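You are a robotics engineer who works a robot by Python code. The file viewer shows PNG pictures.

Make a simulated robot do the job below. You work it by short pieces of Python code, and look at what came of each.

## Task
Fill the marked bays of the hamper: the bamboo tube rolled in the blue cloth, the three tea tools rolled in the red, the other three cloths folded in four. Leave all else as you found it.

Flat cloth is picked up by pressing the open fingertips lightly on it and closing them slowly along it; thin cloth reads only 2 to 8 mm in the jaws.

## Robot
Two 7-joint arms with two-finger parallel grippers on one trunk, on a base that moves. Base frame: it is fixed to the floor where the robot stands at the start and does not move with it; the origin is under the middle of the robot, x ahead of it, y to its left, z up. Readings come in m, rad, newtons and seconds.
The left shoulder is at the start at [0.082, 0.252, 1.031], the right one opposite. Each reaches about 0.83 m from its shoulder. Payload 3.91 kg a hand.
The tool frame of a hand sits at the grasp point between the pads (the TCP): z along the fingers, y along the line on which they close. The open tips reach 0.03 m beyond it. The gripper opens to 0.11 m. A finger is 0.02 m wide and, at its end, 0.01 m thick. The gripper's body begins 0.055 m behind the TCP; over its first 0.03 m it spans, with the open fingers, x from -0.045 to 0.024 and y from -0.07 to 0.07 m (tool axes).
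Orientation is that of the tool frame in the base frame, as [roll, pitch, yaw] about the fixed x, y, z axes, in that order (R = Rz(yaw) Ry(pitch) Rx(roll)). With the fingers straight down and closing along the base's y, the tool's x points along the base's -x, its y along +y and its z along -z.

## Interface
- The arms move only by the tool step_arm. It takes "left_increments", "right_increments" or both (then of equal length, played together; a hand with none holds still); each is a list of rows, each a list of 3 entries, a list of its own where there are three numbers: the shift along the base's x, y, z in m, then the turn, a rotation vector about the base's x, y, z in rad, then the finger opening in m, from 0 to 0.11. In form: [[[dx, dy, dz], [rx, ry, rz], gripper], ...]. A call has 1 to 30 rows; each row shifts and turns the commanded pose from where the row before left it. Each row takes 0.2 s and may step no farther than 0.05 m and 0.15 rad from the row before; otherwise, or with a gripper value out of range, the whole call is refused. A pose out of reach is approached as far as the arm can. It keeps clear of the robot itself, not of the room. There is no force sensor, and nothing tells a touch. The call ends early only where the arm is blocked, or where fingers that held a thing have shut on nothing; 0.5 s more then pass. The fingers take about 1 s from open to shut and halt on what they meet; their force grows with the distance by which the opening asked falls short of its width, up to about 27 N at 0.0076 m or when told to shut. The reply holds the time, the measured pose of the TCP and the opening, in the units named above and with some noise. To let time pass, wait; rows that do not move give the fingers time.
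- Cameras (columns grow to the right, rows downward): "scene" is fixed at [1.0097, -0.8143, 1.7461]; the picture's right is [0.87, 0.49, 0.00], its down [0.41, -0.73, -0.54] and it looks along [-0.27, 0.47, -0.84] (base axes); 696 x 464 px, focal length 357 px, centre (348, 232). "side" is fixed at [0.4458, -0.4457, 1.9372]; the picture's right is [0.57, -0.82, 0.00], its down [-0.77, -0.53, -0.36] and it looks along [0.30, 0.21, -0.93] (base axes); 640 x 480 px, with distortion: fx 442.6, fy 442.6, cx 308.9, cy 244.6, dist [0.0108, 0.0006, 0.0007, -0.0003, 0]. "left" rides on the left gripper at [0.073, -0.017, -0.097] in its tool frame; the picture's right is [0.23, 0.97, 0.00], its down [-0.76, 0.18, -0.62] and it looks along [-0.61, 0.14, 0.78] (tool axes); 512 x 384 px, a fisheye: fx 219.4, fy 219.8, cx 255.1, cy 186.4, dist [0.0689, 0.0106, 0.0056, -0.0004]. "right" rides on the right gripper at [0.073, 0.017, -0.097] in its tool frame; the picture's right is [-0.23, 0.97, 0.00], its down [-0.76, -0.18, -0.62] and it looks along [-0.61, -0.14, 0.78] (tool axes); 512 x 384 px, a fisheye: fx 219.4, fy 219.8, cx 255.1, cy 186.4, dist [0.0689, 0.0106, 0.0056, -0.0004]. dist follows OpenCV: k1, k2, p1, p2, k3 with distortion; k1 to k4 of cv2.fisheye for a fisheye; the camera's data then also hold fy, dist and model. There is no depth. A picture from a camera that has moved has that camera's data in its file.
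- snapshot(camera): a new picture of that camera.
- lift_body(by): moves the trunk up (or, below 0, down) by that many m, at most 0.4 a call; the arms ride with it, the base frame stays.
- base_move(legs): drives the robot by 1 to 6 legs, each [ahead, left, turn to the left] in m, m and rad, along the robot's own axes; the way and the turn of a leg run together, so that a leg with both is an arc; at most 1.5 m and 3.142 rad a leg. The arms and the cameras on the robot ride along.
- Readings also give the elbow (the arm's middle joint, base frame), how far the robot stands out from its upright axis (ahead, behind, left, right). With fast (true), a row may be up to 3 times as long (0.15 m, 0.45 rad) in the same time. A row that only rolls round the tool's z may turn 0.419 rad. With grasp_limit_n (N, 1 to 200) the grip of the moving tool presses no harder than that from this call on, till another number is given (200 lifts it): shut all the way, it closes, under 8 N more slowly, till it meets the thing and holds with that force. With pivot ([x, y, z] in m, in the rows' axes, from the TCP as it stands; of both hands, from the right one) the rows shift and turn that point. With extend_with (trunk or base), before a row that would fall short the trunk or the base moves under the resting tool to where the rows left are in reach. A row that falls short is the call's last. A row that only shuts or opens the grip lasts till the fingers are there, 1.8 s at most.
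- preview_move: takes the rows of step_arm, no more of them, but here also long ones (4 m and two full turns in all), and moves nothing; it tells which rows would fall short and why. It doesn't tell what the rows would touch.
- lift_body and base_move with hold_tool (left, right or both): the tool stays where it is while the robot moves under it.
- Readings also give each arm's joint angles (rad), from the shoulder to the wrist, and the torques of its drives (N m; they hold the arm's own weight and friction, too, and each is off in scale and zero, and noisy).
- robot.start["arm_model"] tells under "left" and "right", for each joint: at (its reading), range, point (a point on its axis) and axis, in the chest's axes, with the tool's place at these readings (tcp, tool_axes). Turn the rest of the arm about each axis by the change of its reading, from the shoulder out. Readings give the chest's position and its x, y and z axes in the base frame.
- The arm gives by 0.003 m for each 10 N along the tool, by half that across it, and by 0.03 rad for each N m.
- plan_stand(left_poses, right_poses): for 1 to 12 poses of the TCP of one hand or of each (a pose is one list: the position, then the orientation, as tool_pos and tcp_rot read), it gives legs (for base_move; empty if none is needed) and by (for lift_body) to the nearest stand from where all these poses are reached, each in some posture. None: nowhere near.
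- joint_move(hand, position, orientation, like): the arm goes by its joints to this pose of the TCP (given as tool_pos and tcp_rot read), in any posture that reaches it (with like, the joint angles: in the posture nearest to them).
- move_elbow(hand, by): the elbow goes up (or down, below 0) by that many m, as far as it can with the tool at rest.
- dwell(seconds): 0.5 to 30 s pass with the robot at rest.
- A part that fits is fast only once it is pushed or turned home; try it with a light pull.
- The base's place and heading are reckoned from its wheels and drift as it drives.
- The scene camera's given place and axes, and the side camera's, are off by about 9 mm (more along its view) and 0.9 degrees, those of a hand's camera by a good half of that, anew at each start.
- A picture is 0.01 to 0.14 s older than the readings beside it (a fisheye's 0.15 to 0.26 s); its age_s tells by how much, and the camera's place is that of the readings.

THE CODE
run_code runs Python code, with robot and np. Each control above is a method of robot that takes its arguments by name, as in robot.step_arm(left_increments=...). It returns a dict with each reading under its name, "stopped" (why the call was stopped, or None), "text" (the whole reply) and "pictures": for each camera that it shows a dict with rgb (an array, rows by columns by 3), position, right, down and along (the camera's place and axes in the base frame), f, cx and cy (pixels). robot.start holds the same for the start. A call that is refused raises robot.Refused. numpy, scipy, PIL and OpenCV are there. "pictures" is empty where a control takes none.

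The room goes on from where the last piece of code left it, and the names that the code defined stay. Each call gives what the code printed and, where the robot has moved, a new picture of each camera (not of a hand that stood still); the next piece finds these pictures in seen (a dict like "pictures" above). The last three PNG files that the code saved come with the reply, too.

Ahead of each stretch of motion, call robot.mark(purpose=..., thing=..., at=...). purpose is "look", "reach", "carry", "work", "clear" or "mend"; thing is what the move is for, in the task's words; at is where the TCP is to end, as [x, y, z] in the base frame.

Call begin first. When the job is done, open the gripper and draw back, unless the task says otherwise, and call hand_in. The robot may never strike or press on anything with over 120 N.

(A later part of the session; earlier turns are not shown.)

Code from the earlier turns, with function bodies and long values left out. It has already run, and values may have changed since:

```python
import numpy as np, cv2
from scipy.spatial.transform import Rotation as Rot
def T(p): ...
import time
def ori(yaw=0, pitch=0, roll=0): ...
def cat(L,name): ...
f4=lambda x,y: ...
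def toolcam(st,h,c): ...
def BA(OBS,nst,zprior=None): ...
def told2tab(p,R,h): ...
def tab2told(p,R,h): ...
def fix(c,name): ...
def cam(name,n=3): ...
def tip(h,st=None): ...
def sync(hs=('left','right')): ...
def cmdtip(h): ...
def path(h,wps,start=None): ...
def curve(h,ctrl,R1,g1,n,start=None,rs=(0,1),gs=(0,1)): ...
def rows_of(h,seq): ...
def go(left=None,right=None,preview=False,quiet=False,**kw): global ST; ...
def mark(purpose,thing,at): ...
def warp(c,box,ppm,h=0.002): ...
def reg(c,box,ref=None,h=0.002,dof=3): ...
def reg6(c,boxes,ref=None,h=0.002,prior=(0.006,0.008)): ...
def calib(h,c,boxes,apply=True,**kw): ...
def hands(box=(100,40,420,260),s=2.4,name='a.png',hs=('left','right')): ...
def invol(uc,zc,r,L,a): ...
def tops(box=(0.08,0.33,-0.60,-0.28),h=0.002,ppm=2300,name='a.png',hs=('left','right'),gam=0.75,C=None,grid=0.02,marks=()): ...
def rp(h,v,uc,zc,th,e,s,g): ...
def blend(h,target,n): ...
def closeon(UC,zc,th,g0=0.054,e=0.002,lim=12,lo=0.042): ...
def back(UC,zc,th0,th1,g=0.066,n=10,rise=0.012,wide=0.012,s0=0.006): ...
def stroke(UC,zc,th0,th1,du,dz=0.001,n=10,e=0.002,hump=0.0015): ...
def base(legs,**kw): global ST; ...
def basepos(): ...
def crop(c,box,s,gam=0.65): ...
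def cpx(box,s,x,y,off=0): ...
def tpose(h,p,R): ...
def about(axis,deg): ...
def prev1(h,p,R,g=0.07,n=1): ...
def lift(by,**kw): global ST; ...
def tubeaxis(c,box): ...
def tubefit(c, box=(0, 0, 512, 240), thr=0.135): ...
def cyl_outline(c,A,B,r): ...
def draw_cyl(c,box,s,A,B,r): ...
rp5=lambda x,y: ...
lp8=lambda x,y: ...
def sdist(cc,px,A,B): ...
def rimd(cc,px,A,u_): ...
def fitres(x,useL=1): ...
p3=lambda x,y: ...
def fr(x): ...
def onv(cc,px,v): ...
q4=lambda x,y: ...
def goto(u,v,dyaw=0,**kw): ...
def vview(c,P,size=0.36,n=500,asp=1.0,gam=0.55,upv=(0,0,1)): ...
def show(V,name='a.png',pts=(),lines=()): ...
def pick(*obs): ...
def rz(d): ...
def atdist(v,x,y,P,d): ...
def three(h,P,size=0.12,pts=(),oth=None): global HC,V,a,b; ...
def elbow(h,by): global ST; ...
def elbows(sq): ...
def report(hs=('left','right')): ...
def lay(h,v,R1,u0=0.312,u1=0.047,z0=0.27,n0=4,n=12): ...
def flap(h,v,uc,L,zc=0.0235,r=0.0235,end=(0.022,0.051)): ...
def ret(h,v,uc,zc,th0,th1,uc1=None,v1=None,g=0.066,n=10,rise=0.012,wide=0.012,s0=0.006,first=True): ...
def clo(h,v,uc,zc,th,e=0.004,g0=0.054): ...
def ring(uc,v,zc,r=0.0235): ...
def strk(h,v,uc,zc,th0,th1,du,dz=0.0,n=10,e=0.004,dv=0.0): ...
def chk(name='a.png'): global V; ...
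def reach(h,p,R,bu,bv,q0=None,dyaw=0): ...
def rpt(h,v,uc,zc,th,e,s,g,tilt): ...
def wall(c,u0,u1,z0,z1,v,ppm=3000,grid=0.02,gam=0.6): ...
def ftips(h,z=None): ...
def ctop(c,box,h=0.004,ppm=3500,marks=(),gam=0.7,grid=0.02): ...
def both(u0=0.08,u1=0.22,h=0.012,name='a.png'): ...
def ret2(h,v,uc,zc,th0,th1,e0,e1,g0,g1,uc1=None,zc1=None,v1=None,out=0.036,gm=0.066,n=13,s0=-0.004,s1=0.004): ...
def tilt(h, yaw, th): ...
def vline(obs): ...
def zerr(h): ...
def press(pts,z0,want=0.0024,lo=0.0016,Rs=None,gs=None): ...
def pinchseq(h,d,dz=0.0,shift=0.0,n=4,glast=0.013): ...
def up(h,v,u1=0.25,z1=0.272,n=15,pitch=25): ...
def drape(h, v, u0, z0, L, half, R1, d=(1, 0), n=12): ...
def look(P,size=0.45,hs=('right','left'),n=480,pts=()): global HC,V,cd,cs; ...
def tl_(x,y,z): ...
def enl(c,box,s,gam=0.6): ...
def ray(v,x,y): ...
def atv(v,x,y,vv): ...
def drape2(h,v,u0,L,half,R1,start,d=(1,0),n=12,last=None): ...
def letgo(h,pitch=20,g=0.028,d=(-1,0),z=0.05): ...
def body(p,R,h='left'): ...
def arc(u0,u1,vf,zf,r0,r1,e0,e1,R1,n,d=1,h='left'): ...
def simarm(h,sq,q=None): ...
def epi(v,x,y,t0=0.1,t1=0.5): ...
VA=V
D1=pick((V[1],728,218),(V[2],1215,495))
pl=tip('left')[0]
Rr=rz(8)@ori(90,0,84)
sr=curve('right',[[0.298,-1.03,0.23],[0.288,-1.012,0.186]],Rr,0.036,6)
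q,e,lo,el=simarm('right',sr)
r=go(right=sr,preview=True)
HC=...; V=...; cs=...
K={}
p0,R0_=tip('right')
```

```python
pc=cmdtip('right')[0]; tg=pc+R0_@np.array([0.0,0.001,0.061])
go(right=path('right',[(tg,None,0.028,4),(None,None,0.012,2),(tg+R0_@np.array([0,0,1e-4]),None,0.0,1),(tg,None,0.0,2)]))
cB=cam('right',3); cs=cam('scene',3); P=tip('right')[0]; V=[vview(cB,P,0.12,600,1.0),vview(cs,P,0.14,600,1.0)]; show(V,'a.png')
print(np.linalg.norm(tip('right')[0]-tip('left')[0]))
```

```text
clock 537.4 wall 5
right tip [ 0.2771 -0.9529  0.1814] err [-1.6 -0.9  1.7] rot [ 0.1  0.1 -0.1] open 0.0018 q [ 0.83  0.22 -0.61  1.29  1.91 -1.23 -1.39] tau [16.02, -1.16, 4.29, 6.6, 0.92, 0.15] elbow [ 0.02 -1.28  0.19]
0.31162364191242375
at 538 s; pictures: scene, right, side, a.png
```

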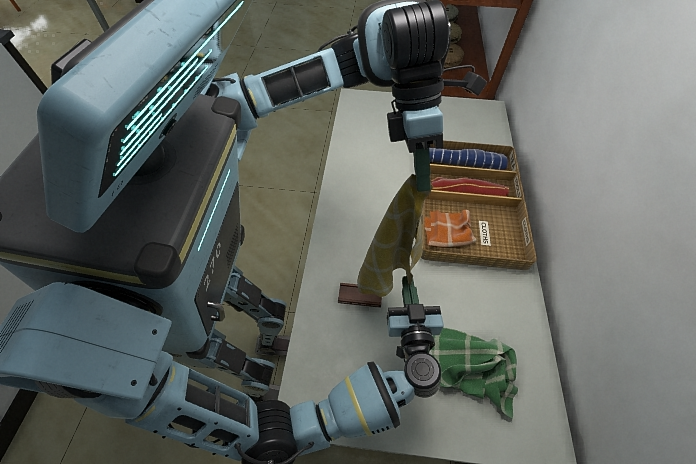

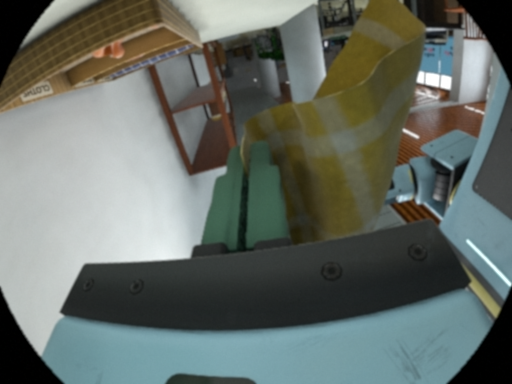

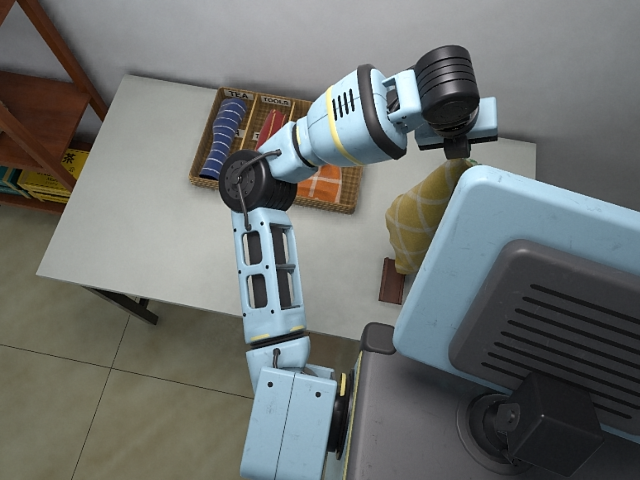

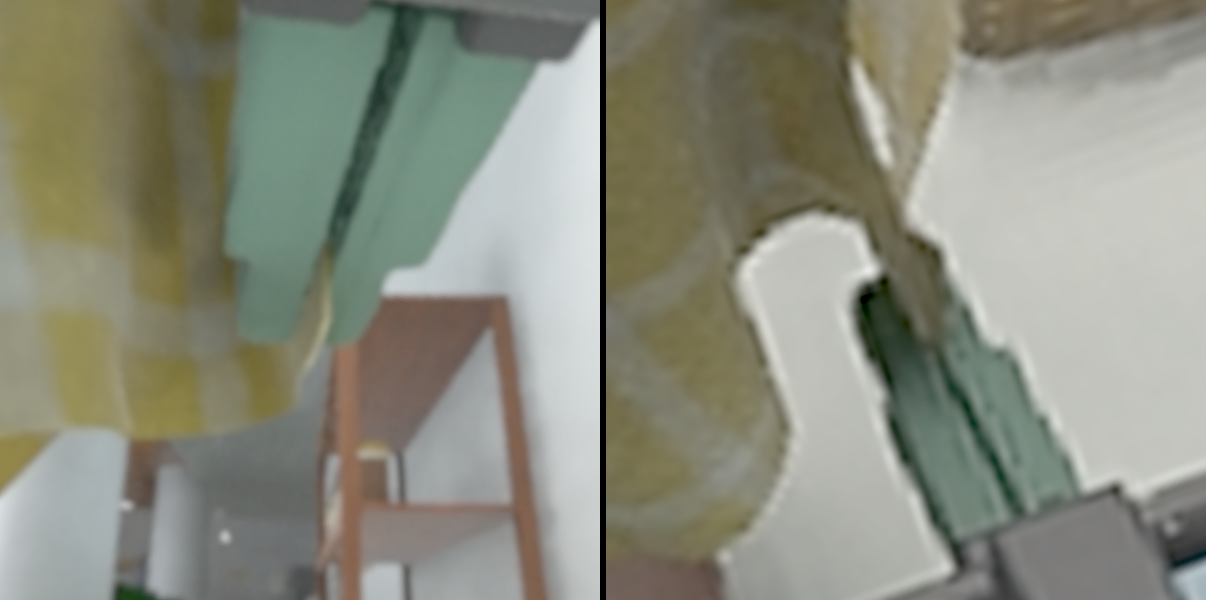

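```python
sl=curve('left',[[0.24,-0.96,0.49],[0.215,-1.014,0.457]],ori(-90,0,-38),0.0,22)
sr=curve('right',[[0.27,-1.10,0.20],[0.23,-1.27,0.33],[0.215,-1.316,0.46]],ori(90,0,8),0.0,22)
print(np.round([np.linalg.norm(a_[0]-b_[0]) for a_,b_ in zip(sl,sr)],3))
for h,s_ in(('left',sl),('right',sr)): q,e,lo,el=simarm(h,s_); print(h,q.round(2),e,lo,el.round(2))
r=go(left=sl,right=sr,preview=True)
```

```text
[0.309 0.307 0.304 0.301 0.297 0.293 0.288 0.284 0.28  0.277 0.275 0.274
 0.275 0.276 0.279 0.282 0.286 0.289 0.293 0.296 0.299 0.302]
left [ 1.85  0.44 -1.05  1.73  1.86 -1.45 -0.2 ] 0.00019738951793253954 0.4724536169537219 [ 0.12 -0.61  0.47]
right [ 2.11  1.   -1.27  1.7   1.95 -2.   -0.73] 0.00015662202076800052 0.19060583378378448 [ 0.01 -1.49  0.51]
left rows 22 max step 0.005 0.070
right rows 22 max step 0.029 0.061
every row is in reach
at 538 s; pictures: scene, side
```

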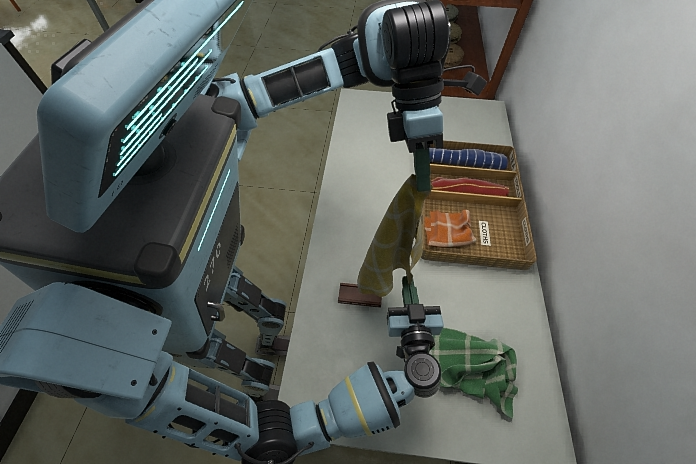

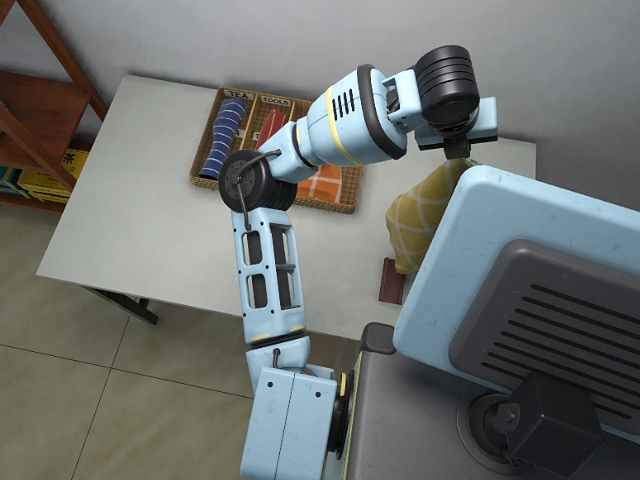

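```python
sl=curve('left',[[0.24,-0.97,0.44],[0.21,-1.014,0.262]],ori(-90,0,-38),0.0,22)
sr=curve('right',[[0.27,-1.08,0.22],[0.23,-1.22,0.29],[0.21,-1.316,0.268]],ori(90,0,5),0.0,22)
print(np.round([np.linalg.norm(a_[0]-b_[0]) for a_,b_ in zip(sl,sr)],3))
for h,s_ in(('left',sl),('right',sr)): q,e,lo,el=simarm(h,s_); print(h,q.round(2),e,lo,el.round(2))
r=go(left=sl,right=sr,preview=True)
dl=sl+drape2('left',-1.014,0.21,0.225,0.12,ori(-90,12,-35),sl[-1],n=12); dl+=path('left',[([0.23,-1.014,0.012],ori(-90,20,-30),0.0,5)],start=dl[-1])
dr_=sr+drape2('right',-1.316,0.21,0.225,0.12,ori(90,12,0),sr[-1],n=12); dr_+=path('right',[([0.23,-1.316,0.012],ori(90,20,0),0.0,5)],start=dr_[-1])
for h,s_ in(('left',dl),('right',dr_)): q,e,lo,el=simarm(h,s_); print(h,q.round(2),e,lo,el.round(2))
for rl in(82,72):
    g2=dr_+curve('right',[[0.2,-1.40,0.08],[0.25,-1.36,0.0],[0.27,-1.303,0.0]],rz(-20)@ori(0,0,rl),0.04,16,start=dr_[-1])
    q,e,lo,el=simarm('right',g2); print(rl,q.round(2),e,lo,el.round(2))
```

```text
[0.301 0.291 0.281 0.27  0.257 0.245 0.232 0.221 0.211 0.204 0.201 0.202
 0.207 0.215 0.226 0.237 0.25  0.261 0.273 0.283 0.293 0.302]
left [ 1.45  0.53 -1.17  1.92  1.54 -1.24 -0.27] 0.0001997799619901737 0.3499717885227256 [ 0.1  -0.58  0.35]
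right [ 1.3   1.05 -0.82  1.98  1.53 -1.89 -0.72] 4.107847947415937e-06 0.1911123730028168 [-0.01 -1.51  0.37]
left rows 22 max step 0.015 0.070
right rows 22 max step 0.023 0.063
every row is in reach
left [ 1.04  0.46 -1.42  1.78  0.63 -0.93 -0.1 ] 0.0001997799619901737 0.23150070620759977 [ 0.04 -0.6   0.23]
right [ 0.74  1.02 -0.99  1.95  0.71 -1.18 -0.68] 4.107847947415937e-06 0.1911123730028168 [-0.07 -1.5   0.28]
82 [ 0.61  0.66 -0.54  0.77  2.44 -1.36 -0.51] 1.6313488869116464e-05 0.1911123730028168 [-0.06 -1.42  0.2 ]
72 [ 0.56  0.75 -0.55  1.01  2.31 -1.17 -0.35] 8.345980940065496e-06 0.1911123730028168 [-0.08 -1.44  0.21]
at 538 s; pictures: scene, side
```

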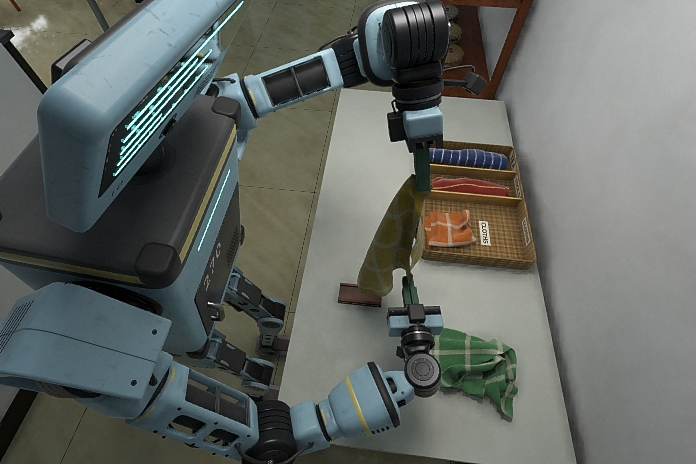

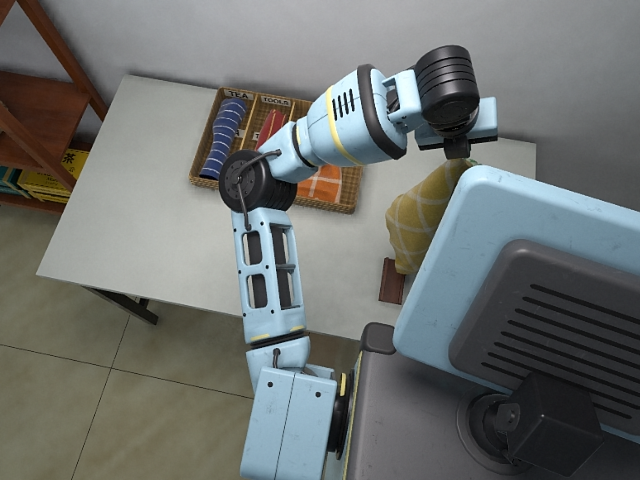

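```python
n=22; pL,RL=cmdtip('left'); pR,RR=cmdtip('right'); sl=[]; sr=[]
rvL=Rot.from_matrix(ori(-90,0,-38)@RL.T).as_rotvec(); rvR=Rot.from_matrix(ori(90,0,5)@RR.T).as_rotvec()
for i in range(1,n+1):
    s=i/n; e=s-0.35*np.sin(2*np.pi*s)/(2*np.pi); ph=np.pi/2*e
    vL=pL[1]+(-1.014-pL[1])*e; r_=0.309+(0.302-0.309)*e-0.012*np.sin(np.pi*e)
    zR=pR[2]+(0.275-pR[2])*(1-(1-e)**2)
    sr.append((np.array([pR[0]+(0.21-pR[0])*e,vL-r_*np.sin(ph)+(pR[1]-pL[1])*(1-e),zR]),Rot.from_rotvec(rvR*e).as_matrix()@RR,0.0))
    sl.append((np.array([pL[0]+(0.21-pL[0])*e,vL,zR+r_*np.cos(ph)-0.004*e]),Rot.from_rotvec(rvL*e).as_matrix()@RL,0.0))
print(np.round([a_[0][2] for a_ in sl],3)); r=go(left=sl,right=sr,preview=True)
if 'every row' in r['text']:
    mark('work','yellow cloth',sr[-1][0]); go(left=sl,right=sr); time.sleep(2)
    cs=cam('scene',3); cd=cam('side',3); HC={k:cam(k,2) for k in('left','right')}
    V=[vview(HC['left'],[0.21,-1.06,0.17],0.22,480,1.5),vview(HC['right'],[0.21,-1.27,0.17],0.22,480,1.5),vview(cs,[0.21,-1.15,0.15],0.35,520,1.38,gam=0.7,upv=(0,1,0))]
    show(V,'a.png')
```

```text
[0.493 0.496 0.498 0.499 0.5   0.498 0.495 0.489 0.481 0.47  0.457 0.441
 0.423 0.405 0.386 0.367 0.348 0.331 0.315 0.3   0.285 0.271]
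left rows 22 max step 0.020 0.094
right rows 22 max step 0.026 0.085
every row is in reach
clock 542.6 wall 15
left tip [ 0.2083 -1.0147  0.274 ] err [-1.7 -0.7  3. ] rot [ 0.3 -0.5 -0.1] open 0.0018 q [ 1.52  0.54 -1.21  1.94  1.57 -1.21 -0.25] tau [17.26, 1.71, 9.1, 1.22, 0.04, 0.56] elbow [ 0.1  -0.58  0.37]
right tip [ 0.2083 -1.3165  0.2771] err [-1.7 -0.5  2.1] rot [-0.  -0.2 -0. ] open 0.0018 q [ 1.4   1.08 -0.92  1.99  1.58 -1.85 -0.72] tau [12.32, 3.97, 7.34, 1.01, -0.04, -0.04] elbow [-0.01 -1.51  0.39]
at 544 s; pictures: scene, right, left, side, a.png
```

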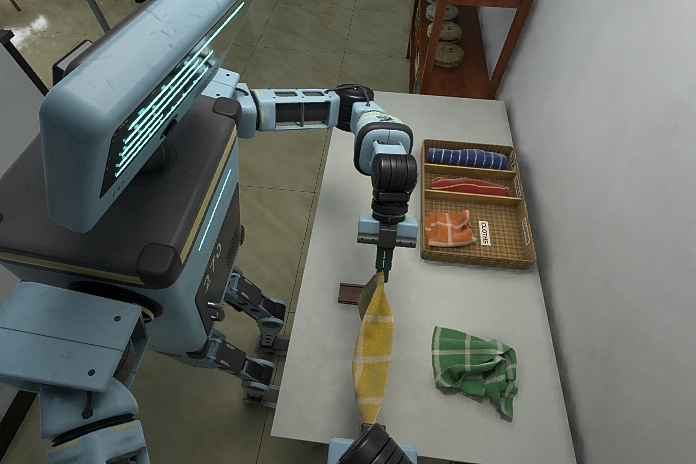

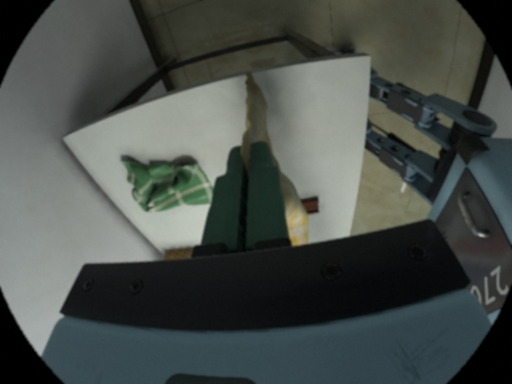

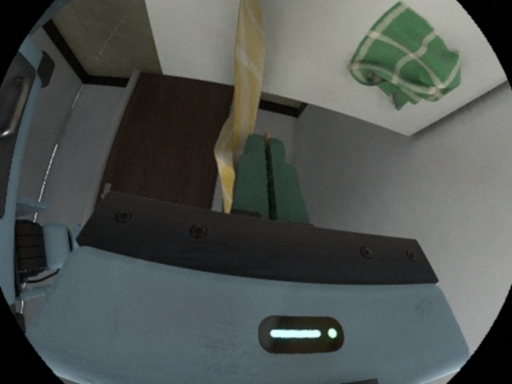

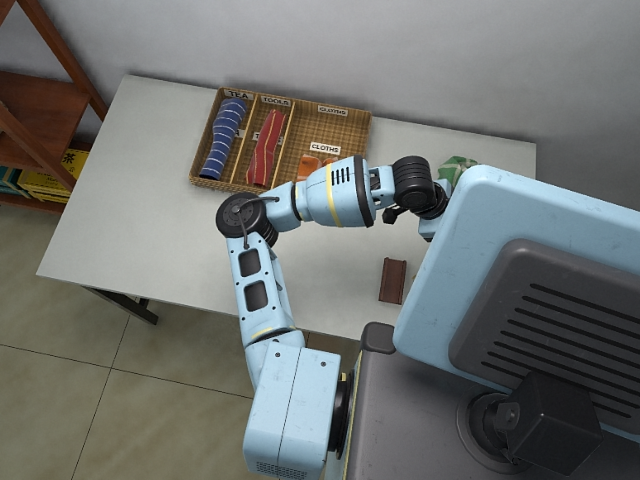

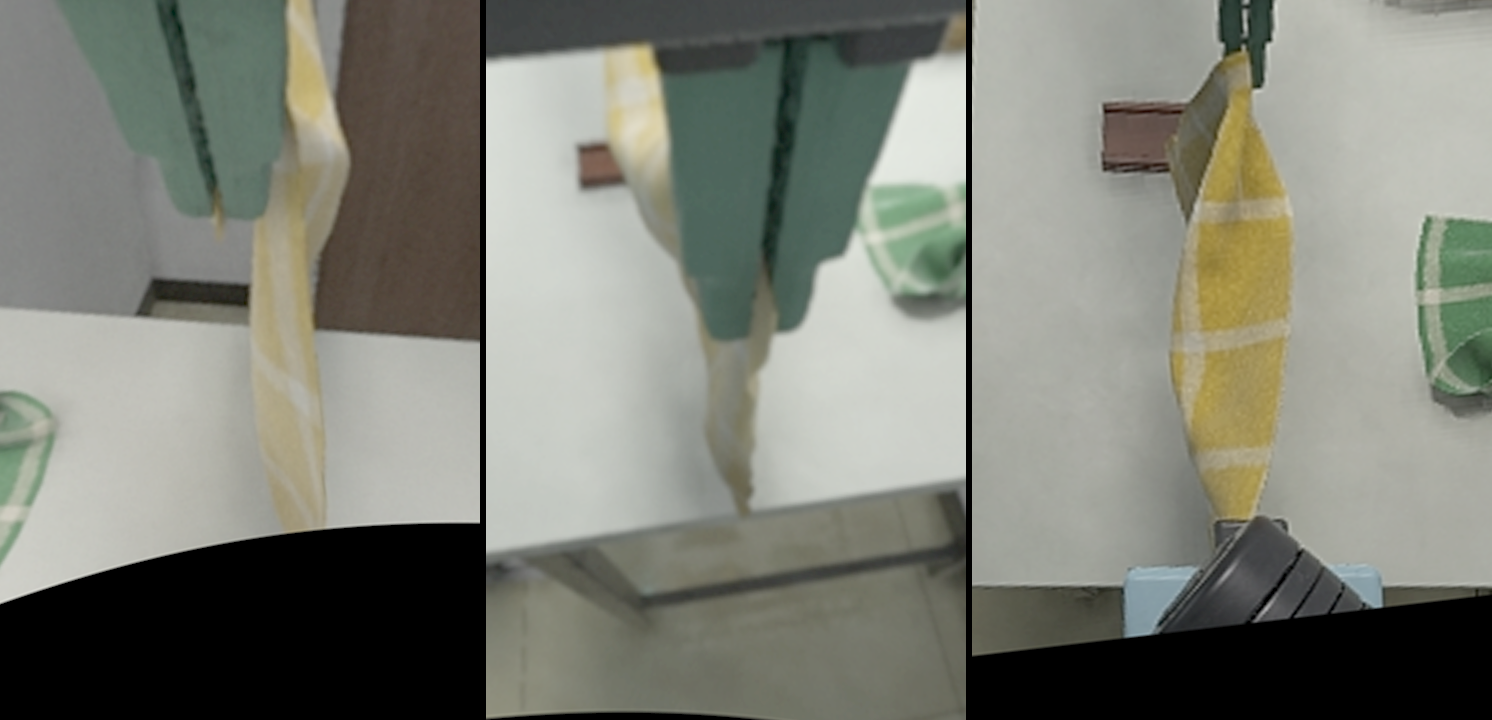

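```python
for vv in(-1.335,-1.325,-1.315,-1.30): print(vv,atv(V[1],748,517,vv).round(3))
def atz(v,x,y,z=0.0):
    o,d=ray(v,x,y); return o+d*(z-o[2])/d[2]
print('edge',[atz(V[1],x,y).round(3) for x,y in[(500,553),(950,485)]],[atz(V[2],x,y).round(3) for x,y in[(1000,586),(1450,590)]])
print([ (lambda o,d:[(o+d*(z-o[2])/d[2]).round(3) for z in(0.03,0.06,0.09)])(*ray(V[2],1170,142))])
calib('left',HC['left'],[(0.36,0.52,-1.10,-0.96)],apply=False); calib('right',HC['right'],[(0.36,0.52,-1.10,-0.96)],apply=False)
V2=[vview(HC['right'],[0.21,-1.31,0.13],0.12,500,1.7,gam=0.7),vview(HC['left'],[0.19,-1.02,0.13],0.12,500,1.7,gam=0.7),vview(cs,[0.19,-1.02,0.15],0.14,500,1.7,gam=0.6,upv=(0,1,0))]; show(V2,'a.png')
```

```text
-1.335 [ 0.209 -1.335  0.141]
-1.325 [ 0.213 -1.325  0.099]
-1.315 [ 0.216 -1.315  0.057]
-1.3 [ 0.221 -1.3   -0.006]
edge [array([ 0.051, -1.298,  0.   ]), array([ 0.368, -1.303,  0.   ])] [array([ 0.04 , -1.295,  0.   ]), array([ 0.385, -1.298,  0.   ])]
[[array([ 0.165, -0.944,  0.03 ]), array([ 0.166, -0.957,  0.06 ]), array([ 0.166, -0.969,  0.09 ])]]
left reg [ 0.0074 -0.0007 -0.0016  0.005   0.0038  0.0109] rms 0.41 4254 -> OFF [ 0.0056 -0.0011 -0.0033]
right reg [-0.0031  0.0033  0.0018  0.0032  0.0009  0.0037] rms 0.37 522 -> OFF [-0.0015  0.0052  0.0062]
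at 544 s; pictures: a.png
```

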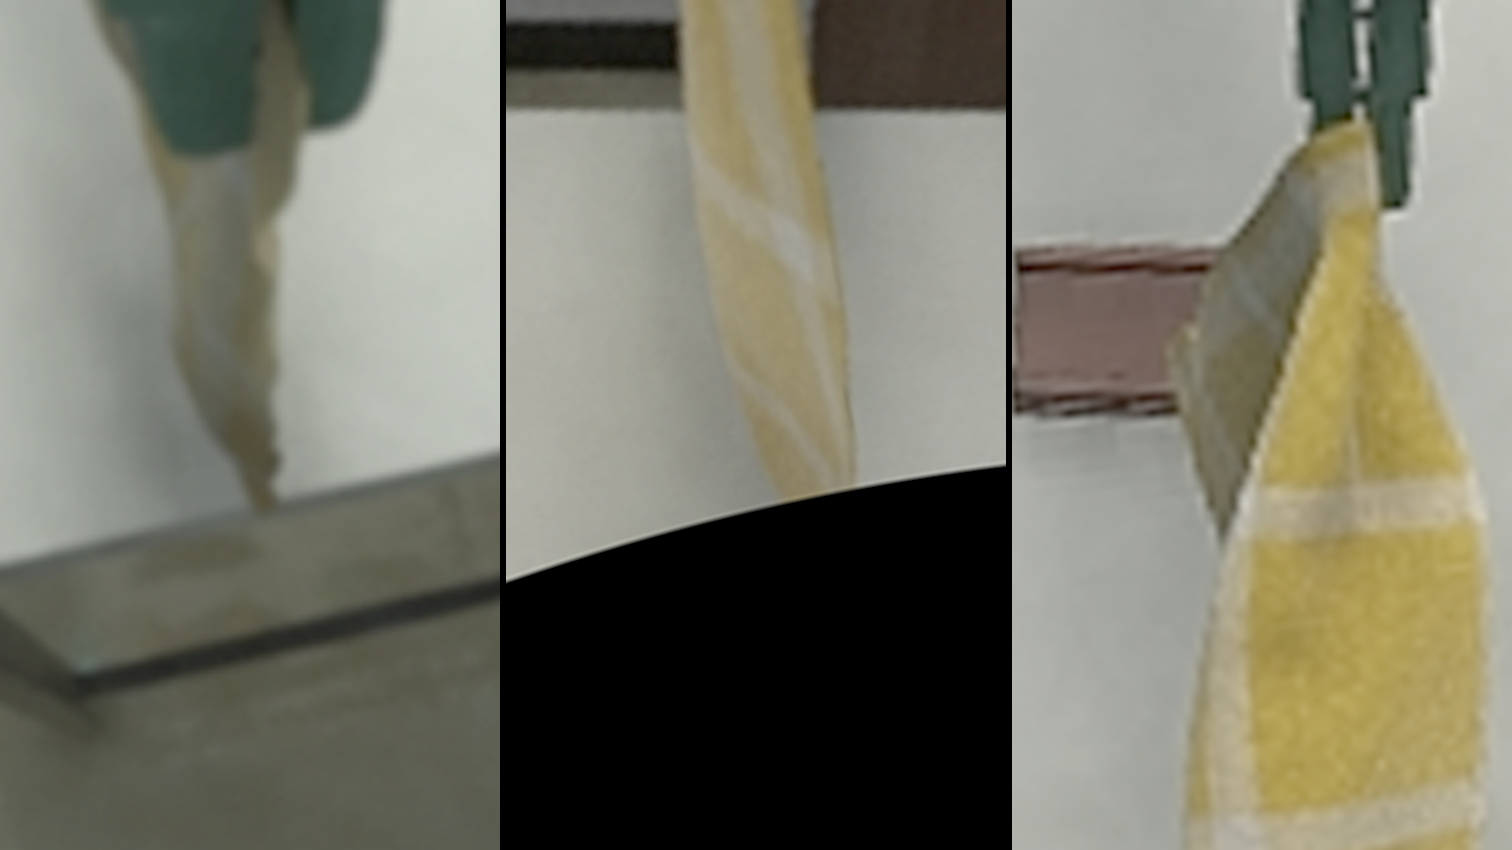

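```python
VH={'left':-1.027,'right':-1.331}
sl=path('left',[([0.21,VH['left'],0.212],None,0.0,5)]); sr=path('right',[([0.21,VH['right'],0.24],None,0.0,5)])
sl+=path('left',[(None,None,0.0,2)],start=sl[-1]); sr+=path('right',[(None,None,0.0,2)],start=sr[-1])
sl+=drape2('left',VH['left'],0.21,0.193,0.12,ori(-90,10,-35),sl[-1],n=14)[:12]; sr+=drape2('right',VH['right'],0.21,0.221,0.12,ori(90,10,0),sr[-1],n=14)[:12]
print(sl[-1][0],sr[-1][0]); r=go(left=sl,right=sr,preview=True)
if 'every row' in r['text']:
    mark('work','yellow cloth',sr[-1][0]); go(left=sl,right=sr)
    HC={k:cam(k,2) for k in('left','right')}; cs=cam('scene',3)
    cat([ctop(HC['left'],(0.13,0.37,-1.15,-0.93),0.002,2200),ctop(cs,(0.13,0.37,-1.2,-0.95),0.002,2200),ctop(HC['right'],(0.13,0.37,-1.39,-1.17),0.002,2200)],'a.png')
```

```text
[ 0.31468093 -1.027       0.05998951] [ 0.31468093 -1.331       0.08798951]
left rows 19 max step 0.017 0.018
right rows 19 max step 0.017 0.020
every row is in reach
clock 547.9 wall 17
left tip [ 0.313 -1.028  0.063] err [-1.6 -1.   3. ] rot [ 0.3 -0.1  0. ] open 0.0018 q [ 1.26  0.36 -1.38  1.42  1.26 -0.88 -0.56] tau [18.91, 0.29, 8.38, 3.31, 0.11, 0.44] elbow [ 0.09 -0.63  0.28]
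right tip [ 0.3126 -1.3321  0.0899] err [-2.1 -1.1  1.9] rot [ 0.1 -0.2 -0. ] open 0.0018 q [ 1.16  0.91 -1.1   1.64  1.09 -1.41 -0.92] tau [14.71, 4.25, 7.79, 2.54, -0.08, 0.18] elbow [ 0.01 -1.47  0.32]
at 548 s; pictures: scene, right, left, side, a.png
```

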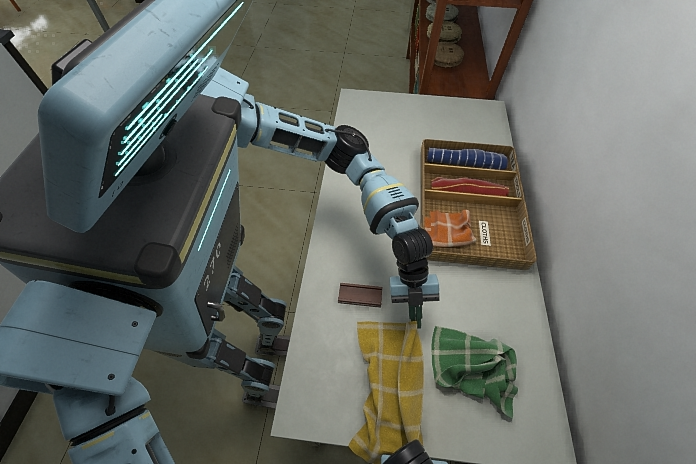

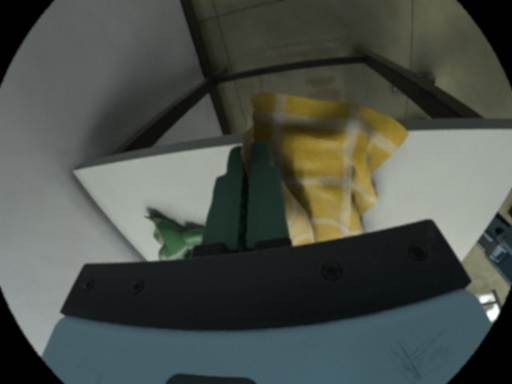

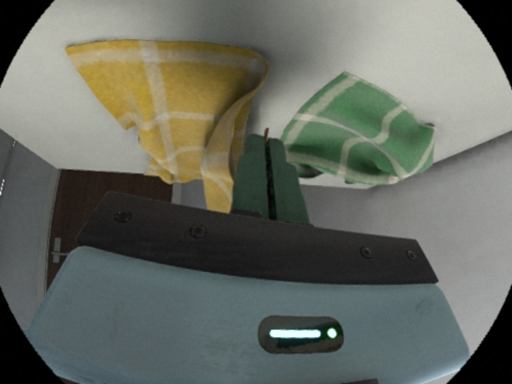

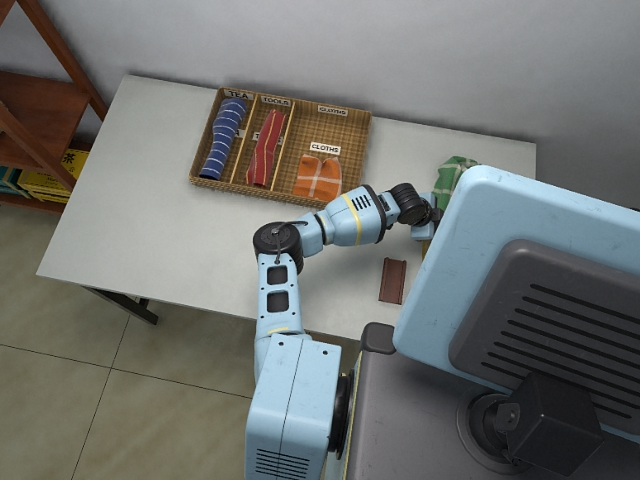

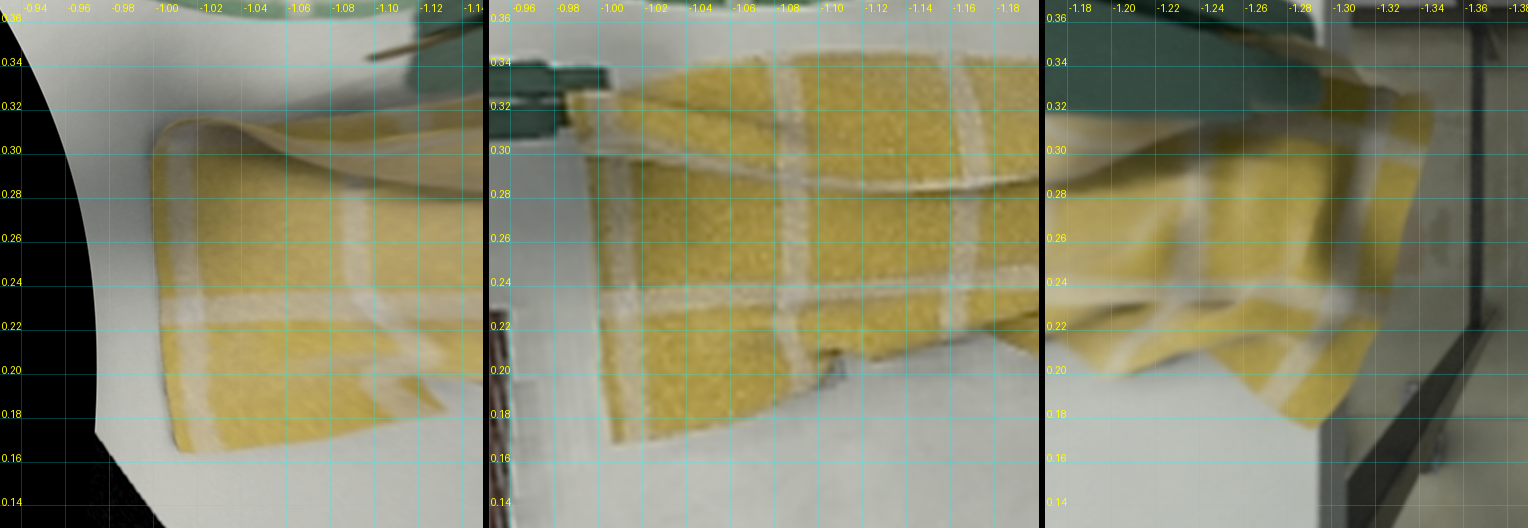

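```python
cs=cam('scene',6)
cat([ctop(cs,(0.13,0.40,-1.38,-0.95),0.002,3000,gam=0.9)],'a.png')
V=[vview(HC['left'],[0.23,-1.1,0.01],0.2,750,0.7,gam=0.8),vview(HC['right'],[0.23,-1.26,0.01],0.2,750,0.7,gam=0.7)]; show(V,'b.png')
```

```text
at 548 s; pictures: a.png, b.png
```

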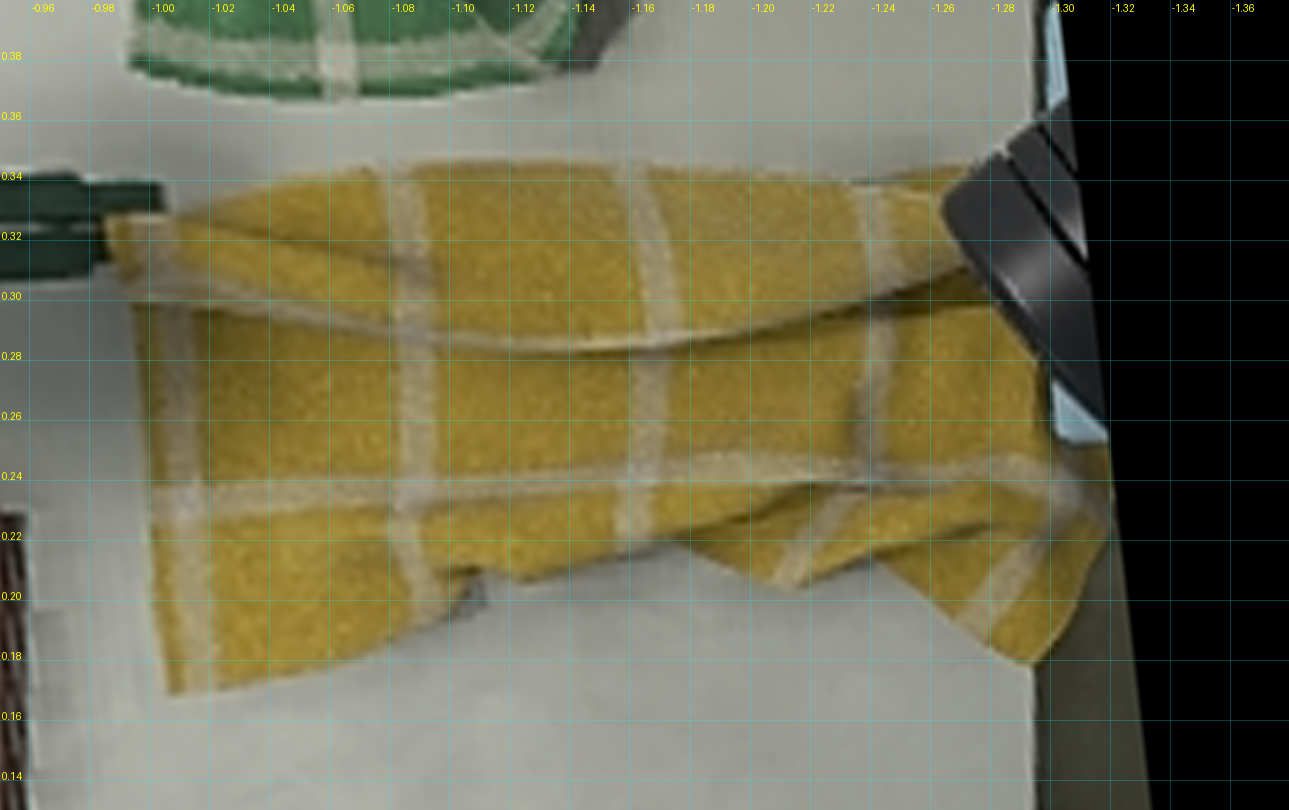

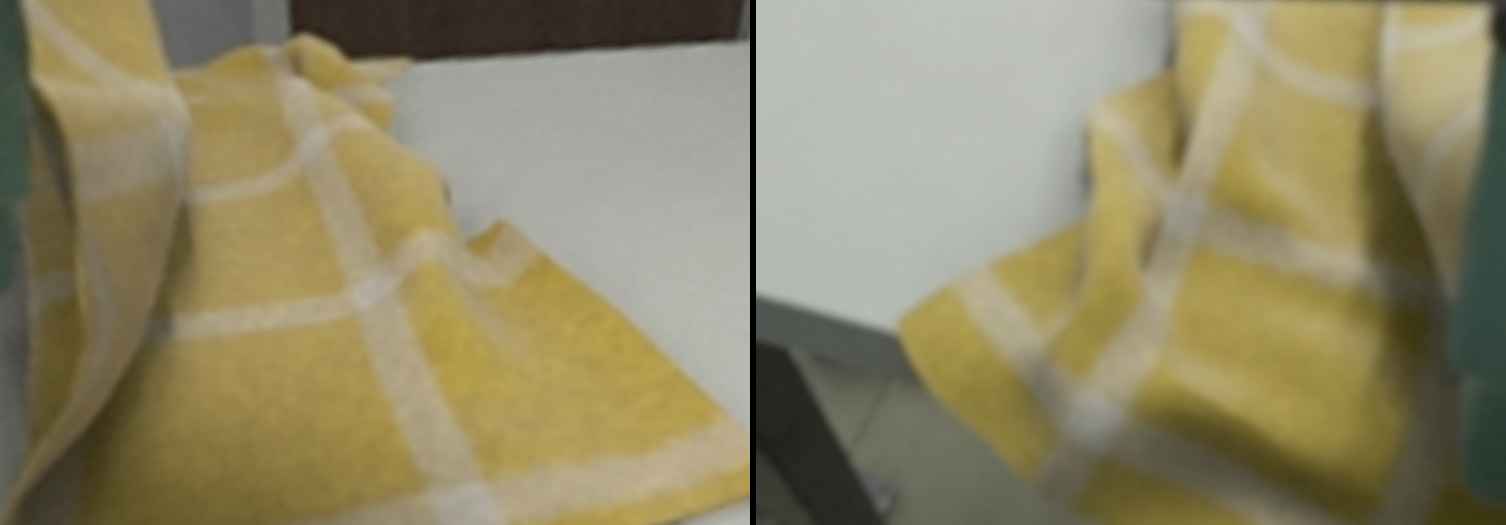

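```python
sl=curve('left',[[0.28,VH['left'],0.17],[0.2,VH['left'],0.245],[0.135,VH['left'],0.245]],ori(-90,0,-38),0.0,16)
sr=curve('right',[[0.28,VH['right'],0.195],[0.2,VH['right'],0.268],[0.135,VH['right'],0.268]],ori(90,5,5),0.0,16)
for h,s_ in(('left',sl),('right',sr)): q,e,lo,el=simarm(h,s_); print(h,q.round(2),e,lo,el.round(2))
r=go(left=sl,right=sr,preview=True)
if 'every row' in r['text']:
    mark('mend','yellow cloth',sr[-1][0]); go(left=sl,right=sr); time.sleep(2.3)
    cs=cam('scene',2); HC={k:cam(k,2) for k in('left','right')}
    V=[vview(HC['left'],[0.135,-1.08,0.14],0.22,480,1.5),vview(HC['right'],[0.135,-1.29,0.15],0.22,480,1.5),vview(cs,[0.135,-1.15,0.15],0.35,520,1.38,gam=0.7,upv=(0,1,0))]
    show(V,'a.png')
```

```text
left [ 1.43  0.56 -1.25  2.18  1.4  -1.17 -0.03] 0.00016421821233124635 0.2837204593371281 [ 0.09 -0.57  0.34]
right [ 1.28  1.36 -0.86  2.31  1.62 -1.67 -0.65] 0.00013003097837636156 0.32170461770878767 [-0.1  -1.55  0.41]
left rows 16 max step 0.023 0.011
right rows 16 max step 0.022 0.008
every row is in reach
clock 551.8 wall 11
left tip [ 0.1325 -1.0277  0.2479] err [-2.5 -0.7  2.9] rot [ 0.4 -0.3  0.1] open 0.0018 q [ 1.45  0.56 -1.26  2.18  1.4  -1.18 -0.01] tau [15.09, 1.84, 8.49, 1.23, -0.02, 0.44] elbow [ 0.09 -0.57  0.35]
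right tip [ 0.1333 -1.3317  0.2696] err [-1.7 -0.7  1.6] rot [-0.2 -0.2  0.1] open 0.0018 q [ 1.26  1.36 -0.83  2.31  1.62 -1.68 -0.65] tau [8.54, 4.84, 7.3, -0.35, 0.07, -0.02] elbow [-0.1  -1.55  0.41]
at 553 s; pictures: scene, right, left, side, a.png
```

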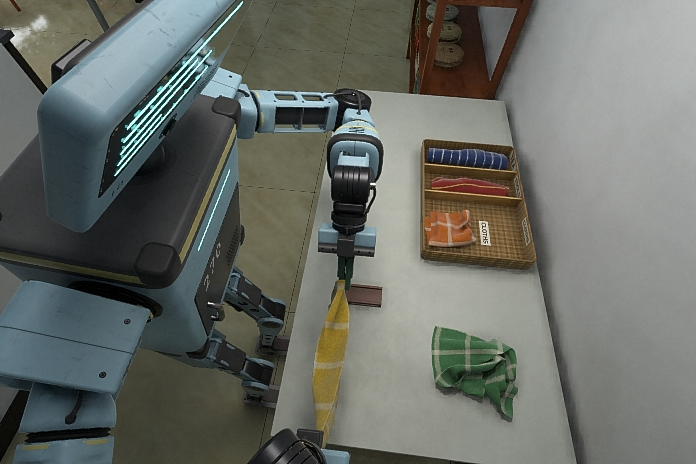

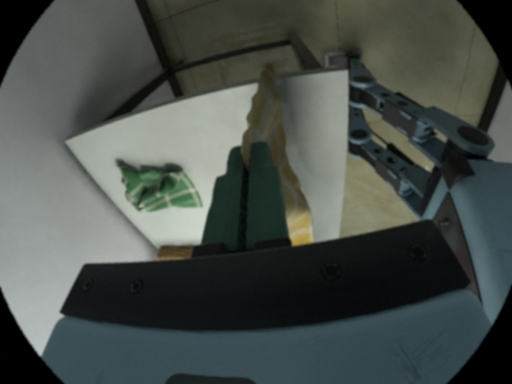

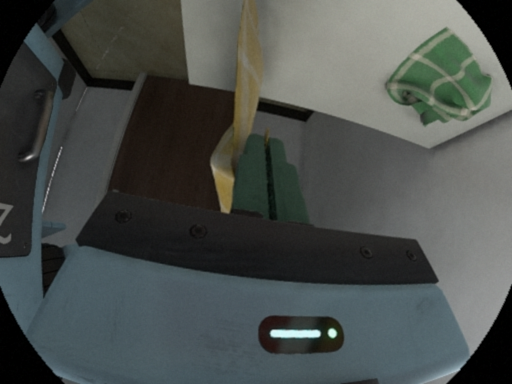

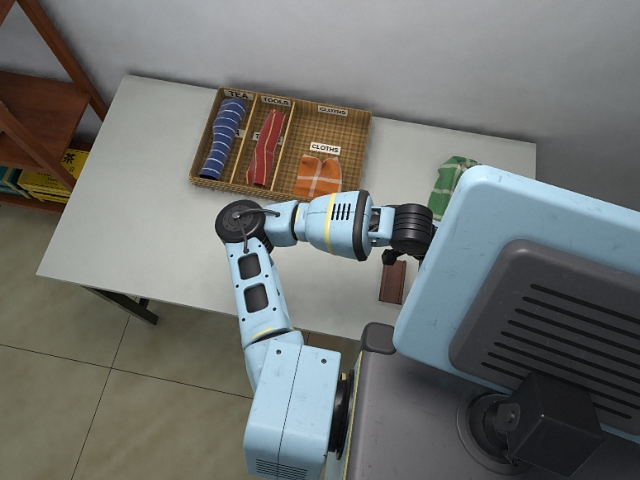

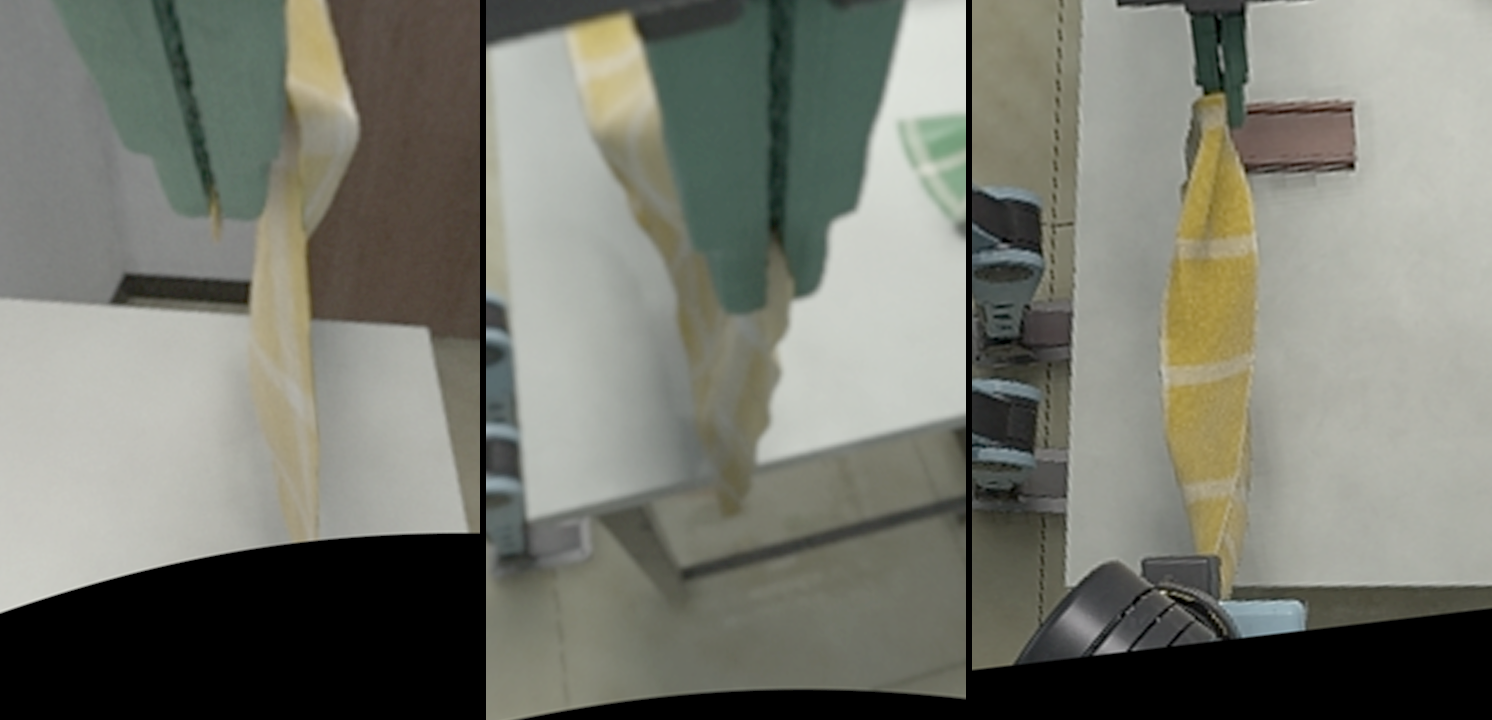

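```python
def spl(h,pts,R1,n,start=None,rs=1.4):
    from scipy.interpolate import CubicSpline
    p0,R0=(cmdtip(h) if start is None else start[:2]); P=np.array([p0]+[np.array(p,float) for p in pts])
    s=np.r_[0,np.cumsum(np.linalg.norm(np.diff(P,axis=0),axis=1))]; c=CubicSpline(s,P,bc_type='natural'); rv=Rot.from_matrix(R1@R0.T).as_rotvec()
    return [(c(s[-1]*(i/n-0.25*np.sin(2*np.pi*i/n)/(2*np.pi))),Rot.from_rotvec(rv*min(1,rs*i/n)).as_matrix()@R0,0.0) for i in range(1,n+1)]
prof=[(0.165,0.018),(0.205,-0.022),(0.25,-0.052),(0.295,-0.070),(0.325,-0.082),(0.328,-0.098),(0.314,-0.116)]
sl=spl('left',[[u_,VH['left'],0.198+z_] for u_,z_ in prof],ori(-90,5,-36),18); sr=spl('right',[[u_,VH['right'],0.221+z_] for u_,z_ in prof],ori(90,8,0),18)
r=go(left=sl,right=sr,preview=True)
if 'every row' in r['text']:
    mark('work','yellow cloth',sr[-1][0]); go(left=sl,right=sr)
    HC={k:cam(k,2) for k in('left','right')}; cs=cam('scene',4)
    cat([ctop(cs,(0.13,0.38,-1.33,-0.97),0.002,2600,gam=0.9),ctop(HC['right'],(0.13,0.38,-1.39,-1.18),0.002,2600)],'a.png')
```

```text
left rows 18 max step 0.019 0.007
right rows 18 max step 0.019 0.008
every row is in reach
clock 557.2 wall 12
left tip [ 0.3124 -1.0284  0.0853] err [-1.6 -1.4  3.3] rot [ 0.3 -0.3 -0.1] open 0.0018 q [ 1.29  0.35 -1.34  1.39  1.4  -0.96 -0.66] tau [19.09, -0.08, 8.42, 2.99, 0.25, 0.34] elbow [ 0.1  -0.64  0.29]
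right tip [ 0.3129 -1.3319  0.1074] err [-1.1 -0.9  2.4] rot [ 0.2 -0.3  0.1] open 0.0018 q [ 1.19  0.9  -1.06  1.63  1.13 -1.48 -0.94] tau [15.23, 4.41, 7.95, 2.38, -0.01, 0.04] elbow [ 0.01 -1.47  0.32]
at 558 s; pictures: scene, right, left, side, a.png
```

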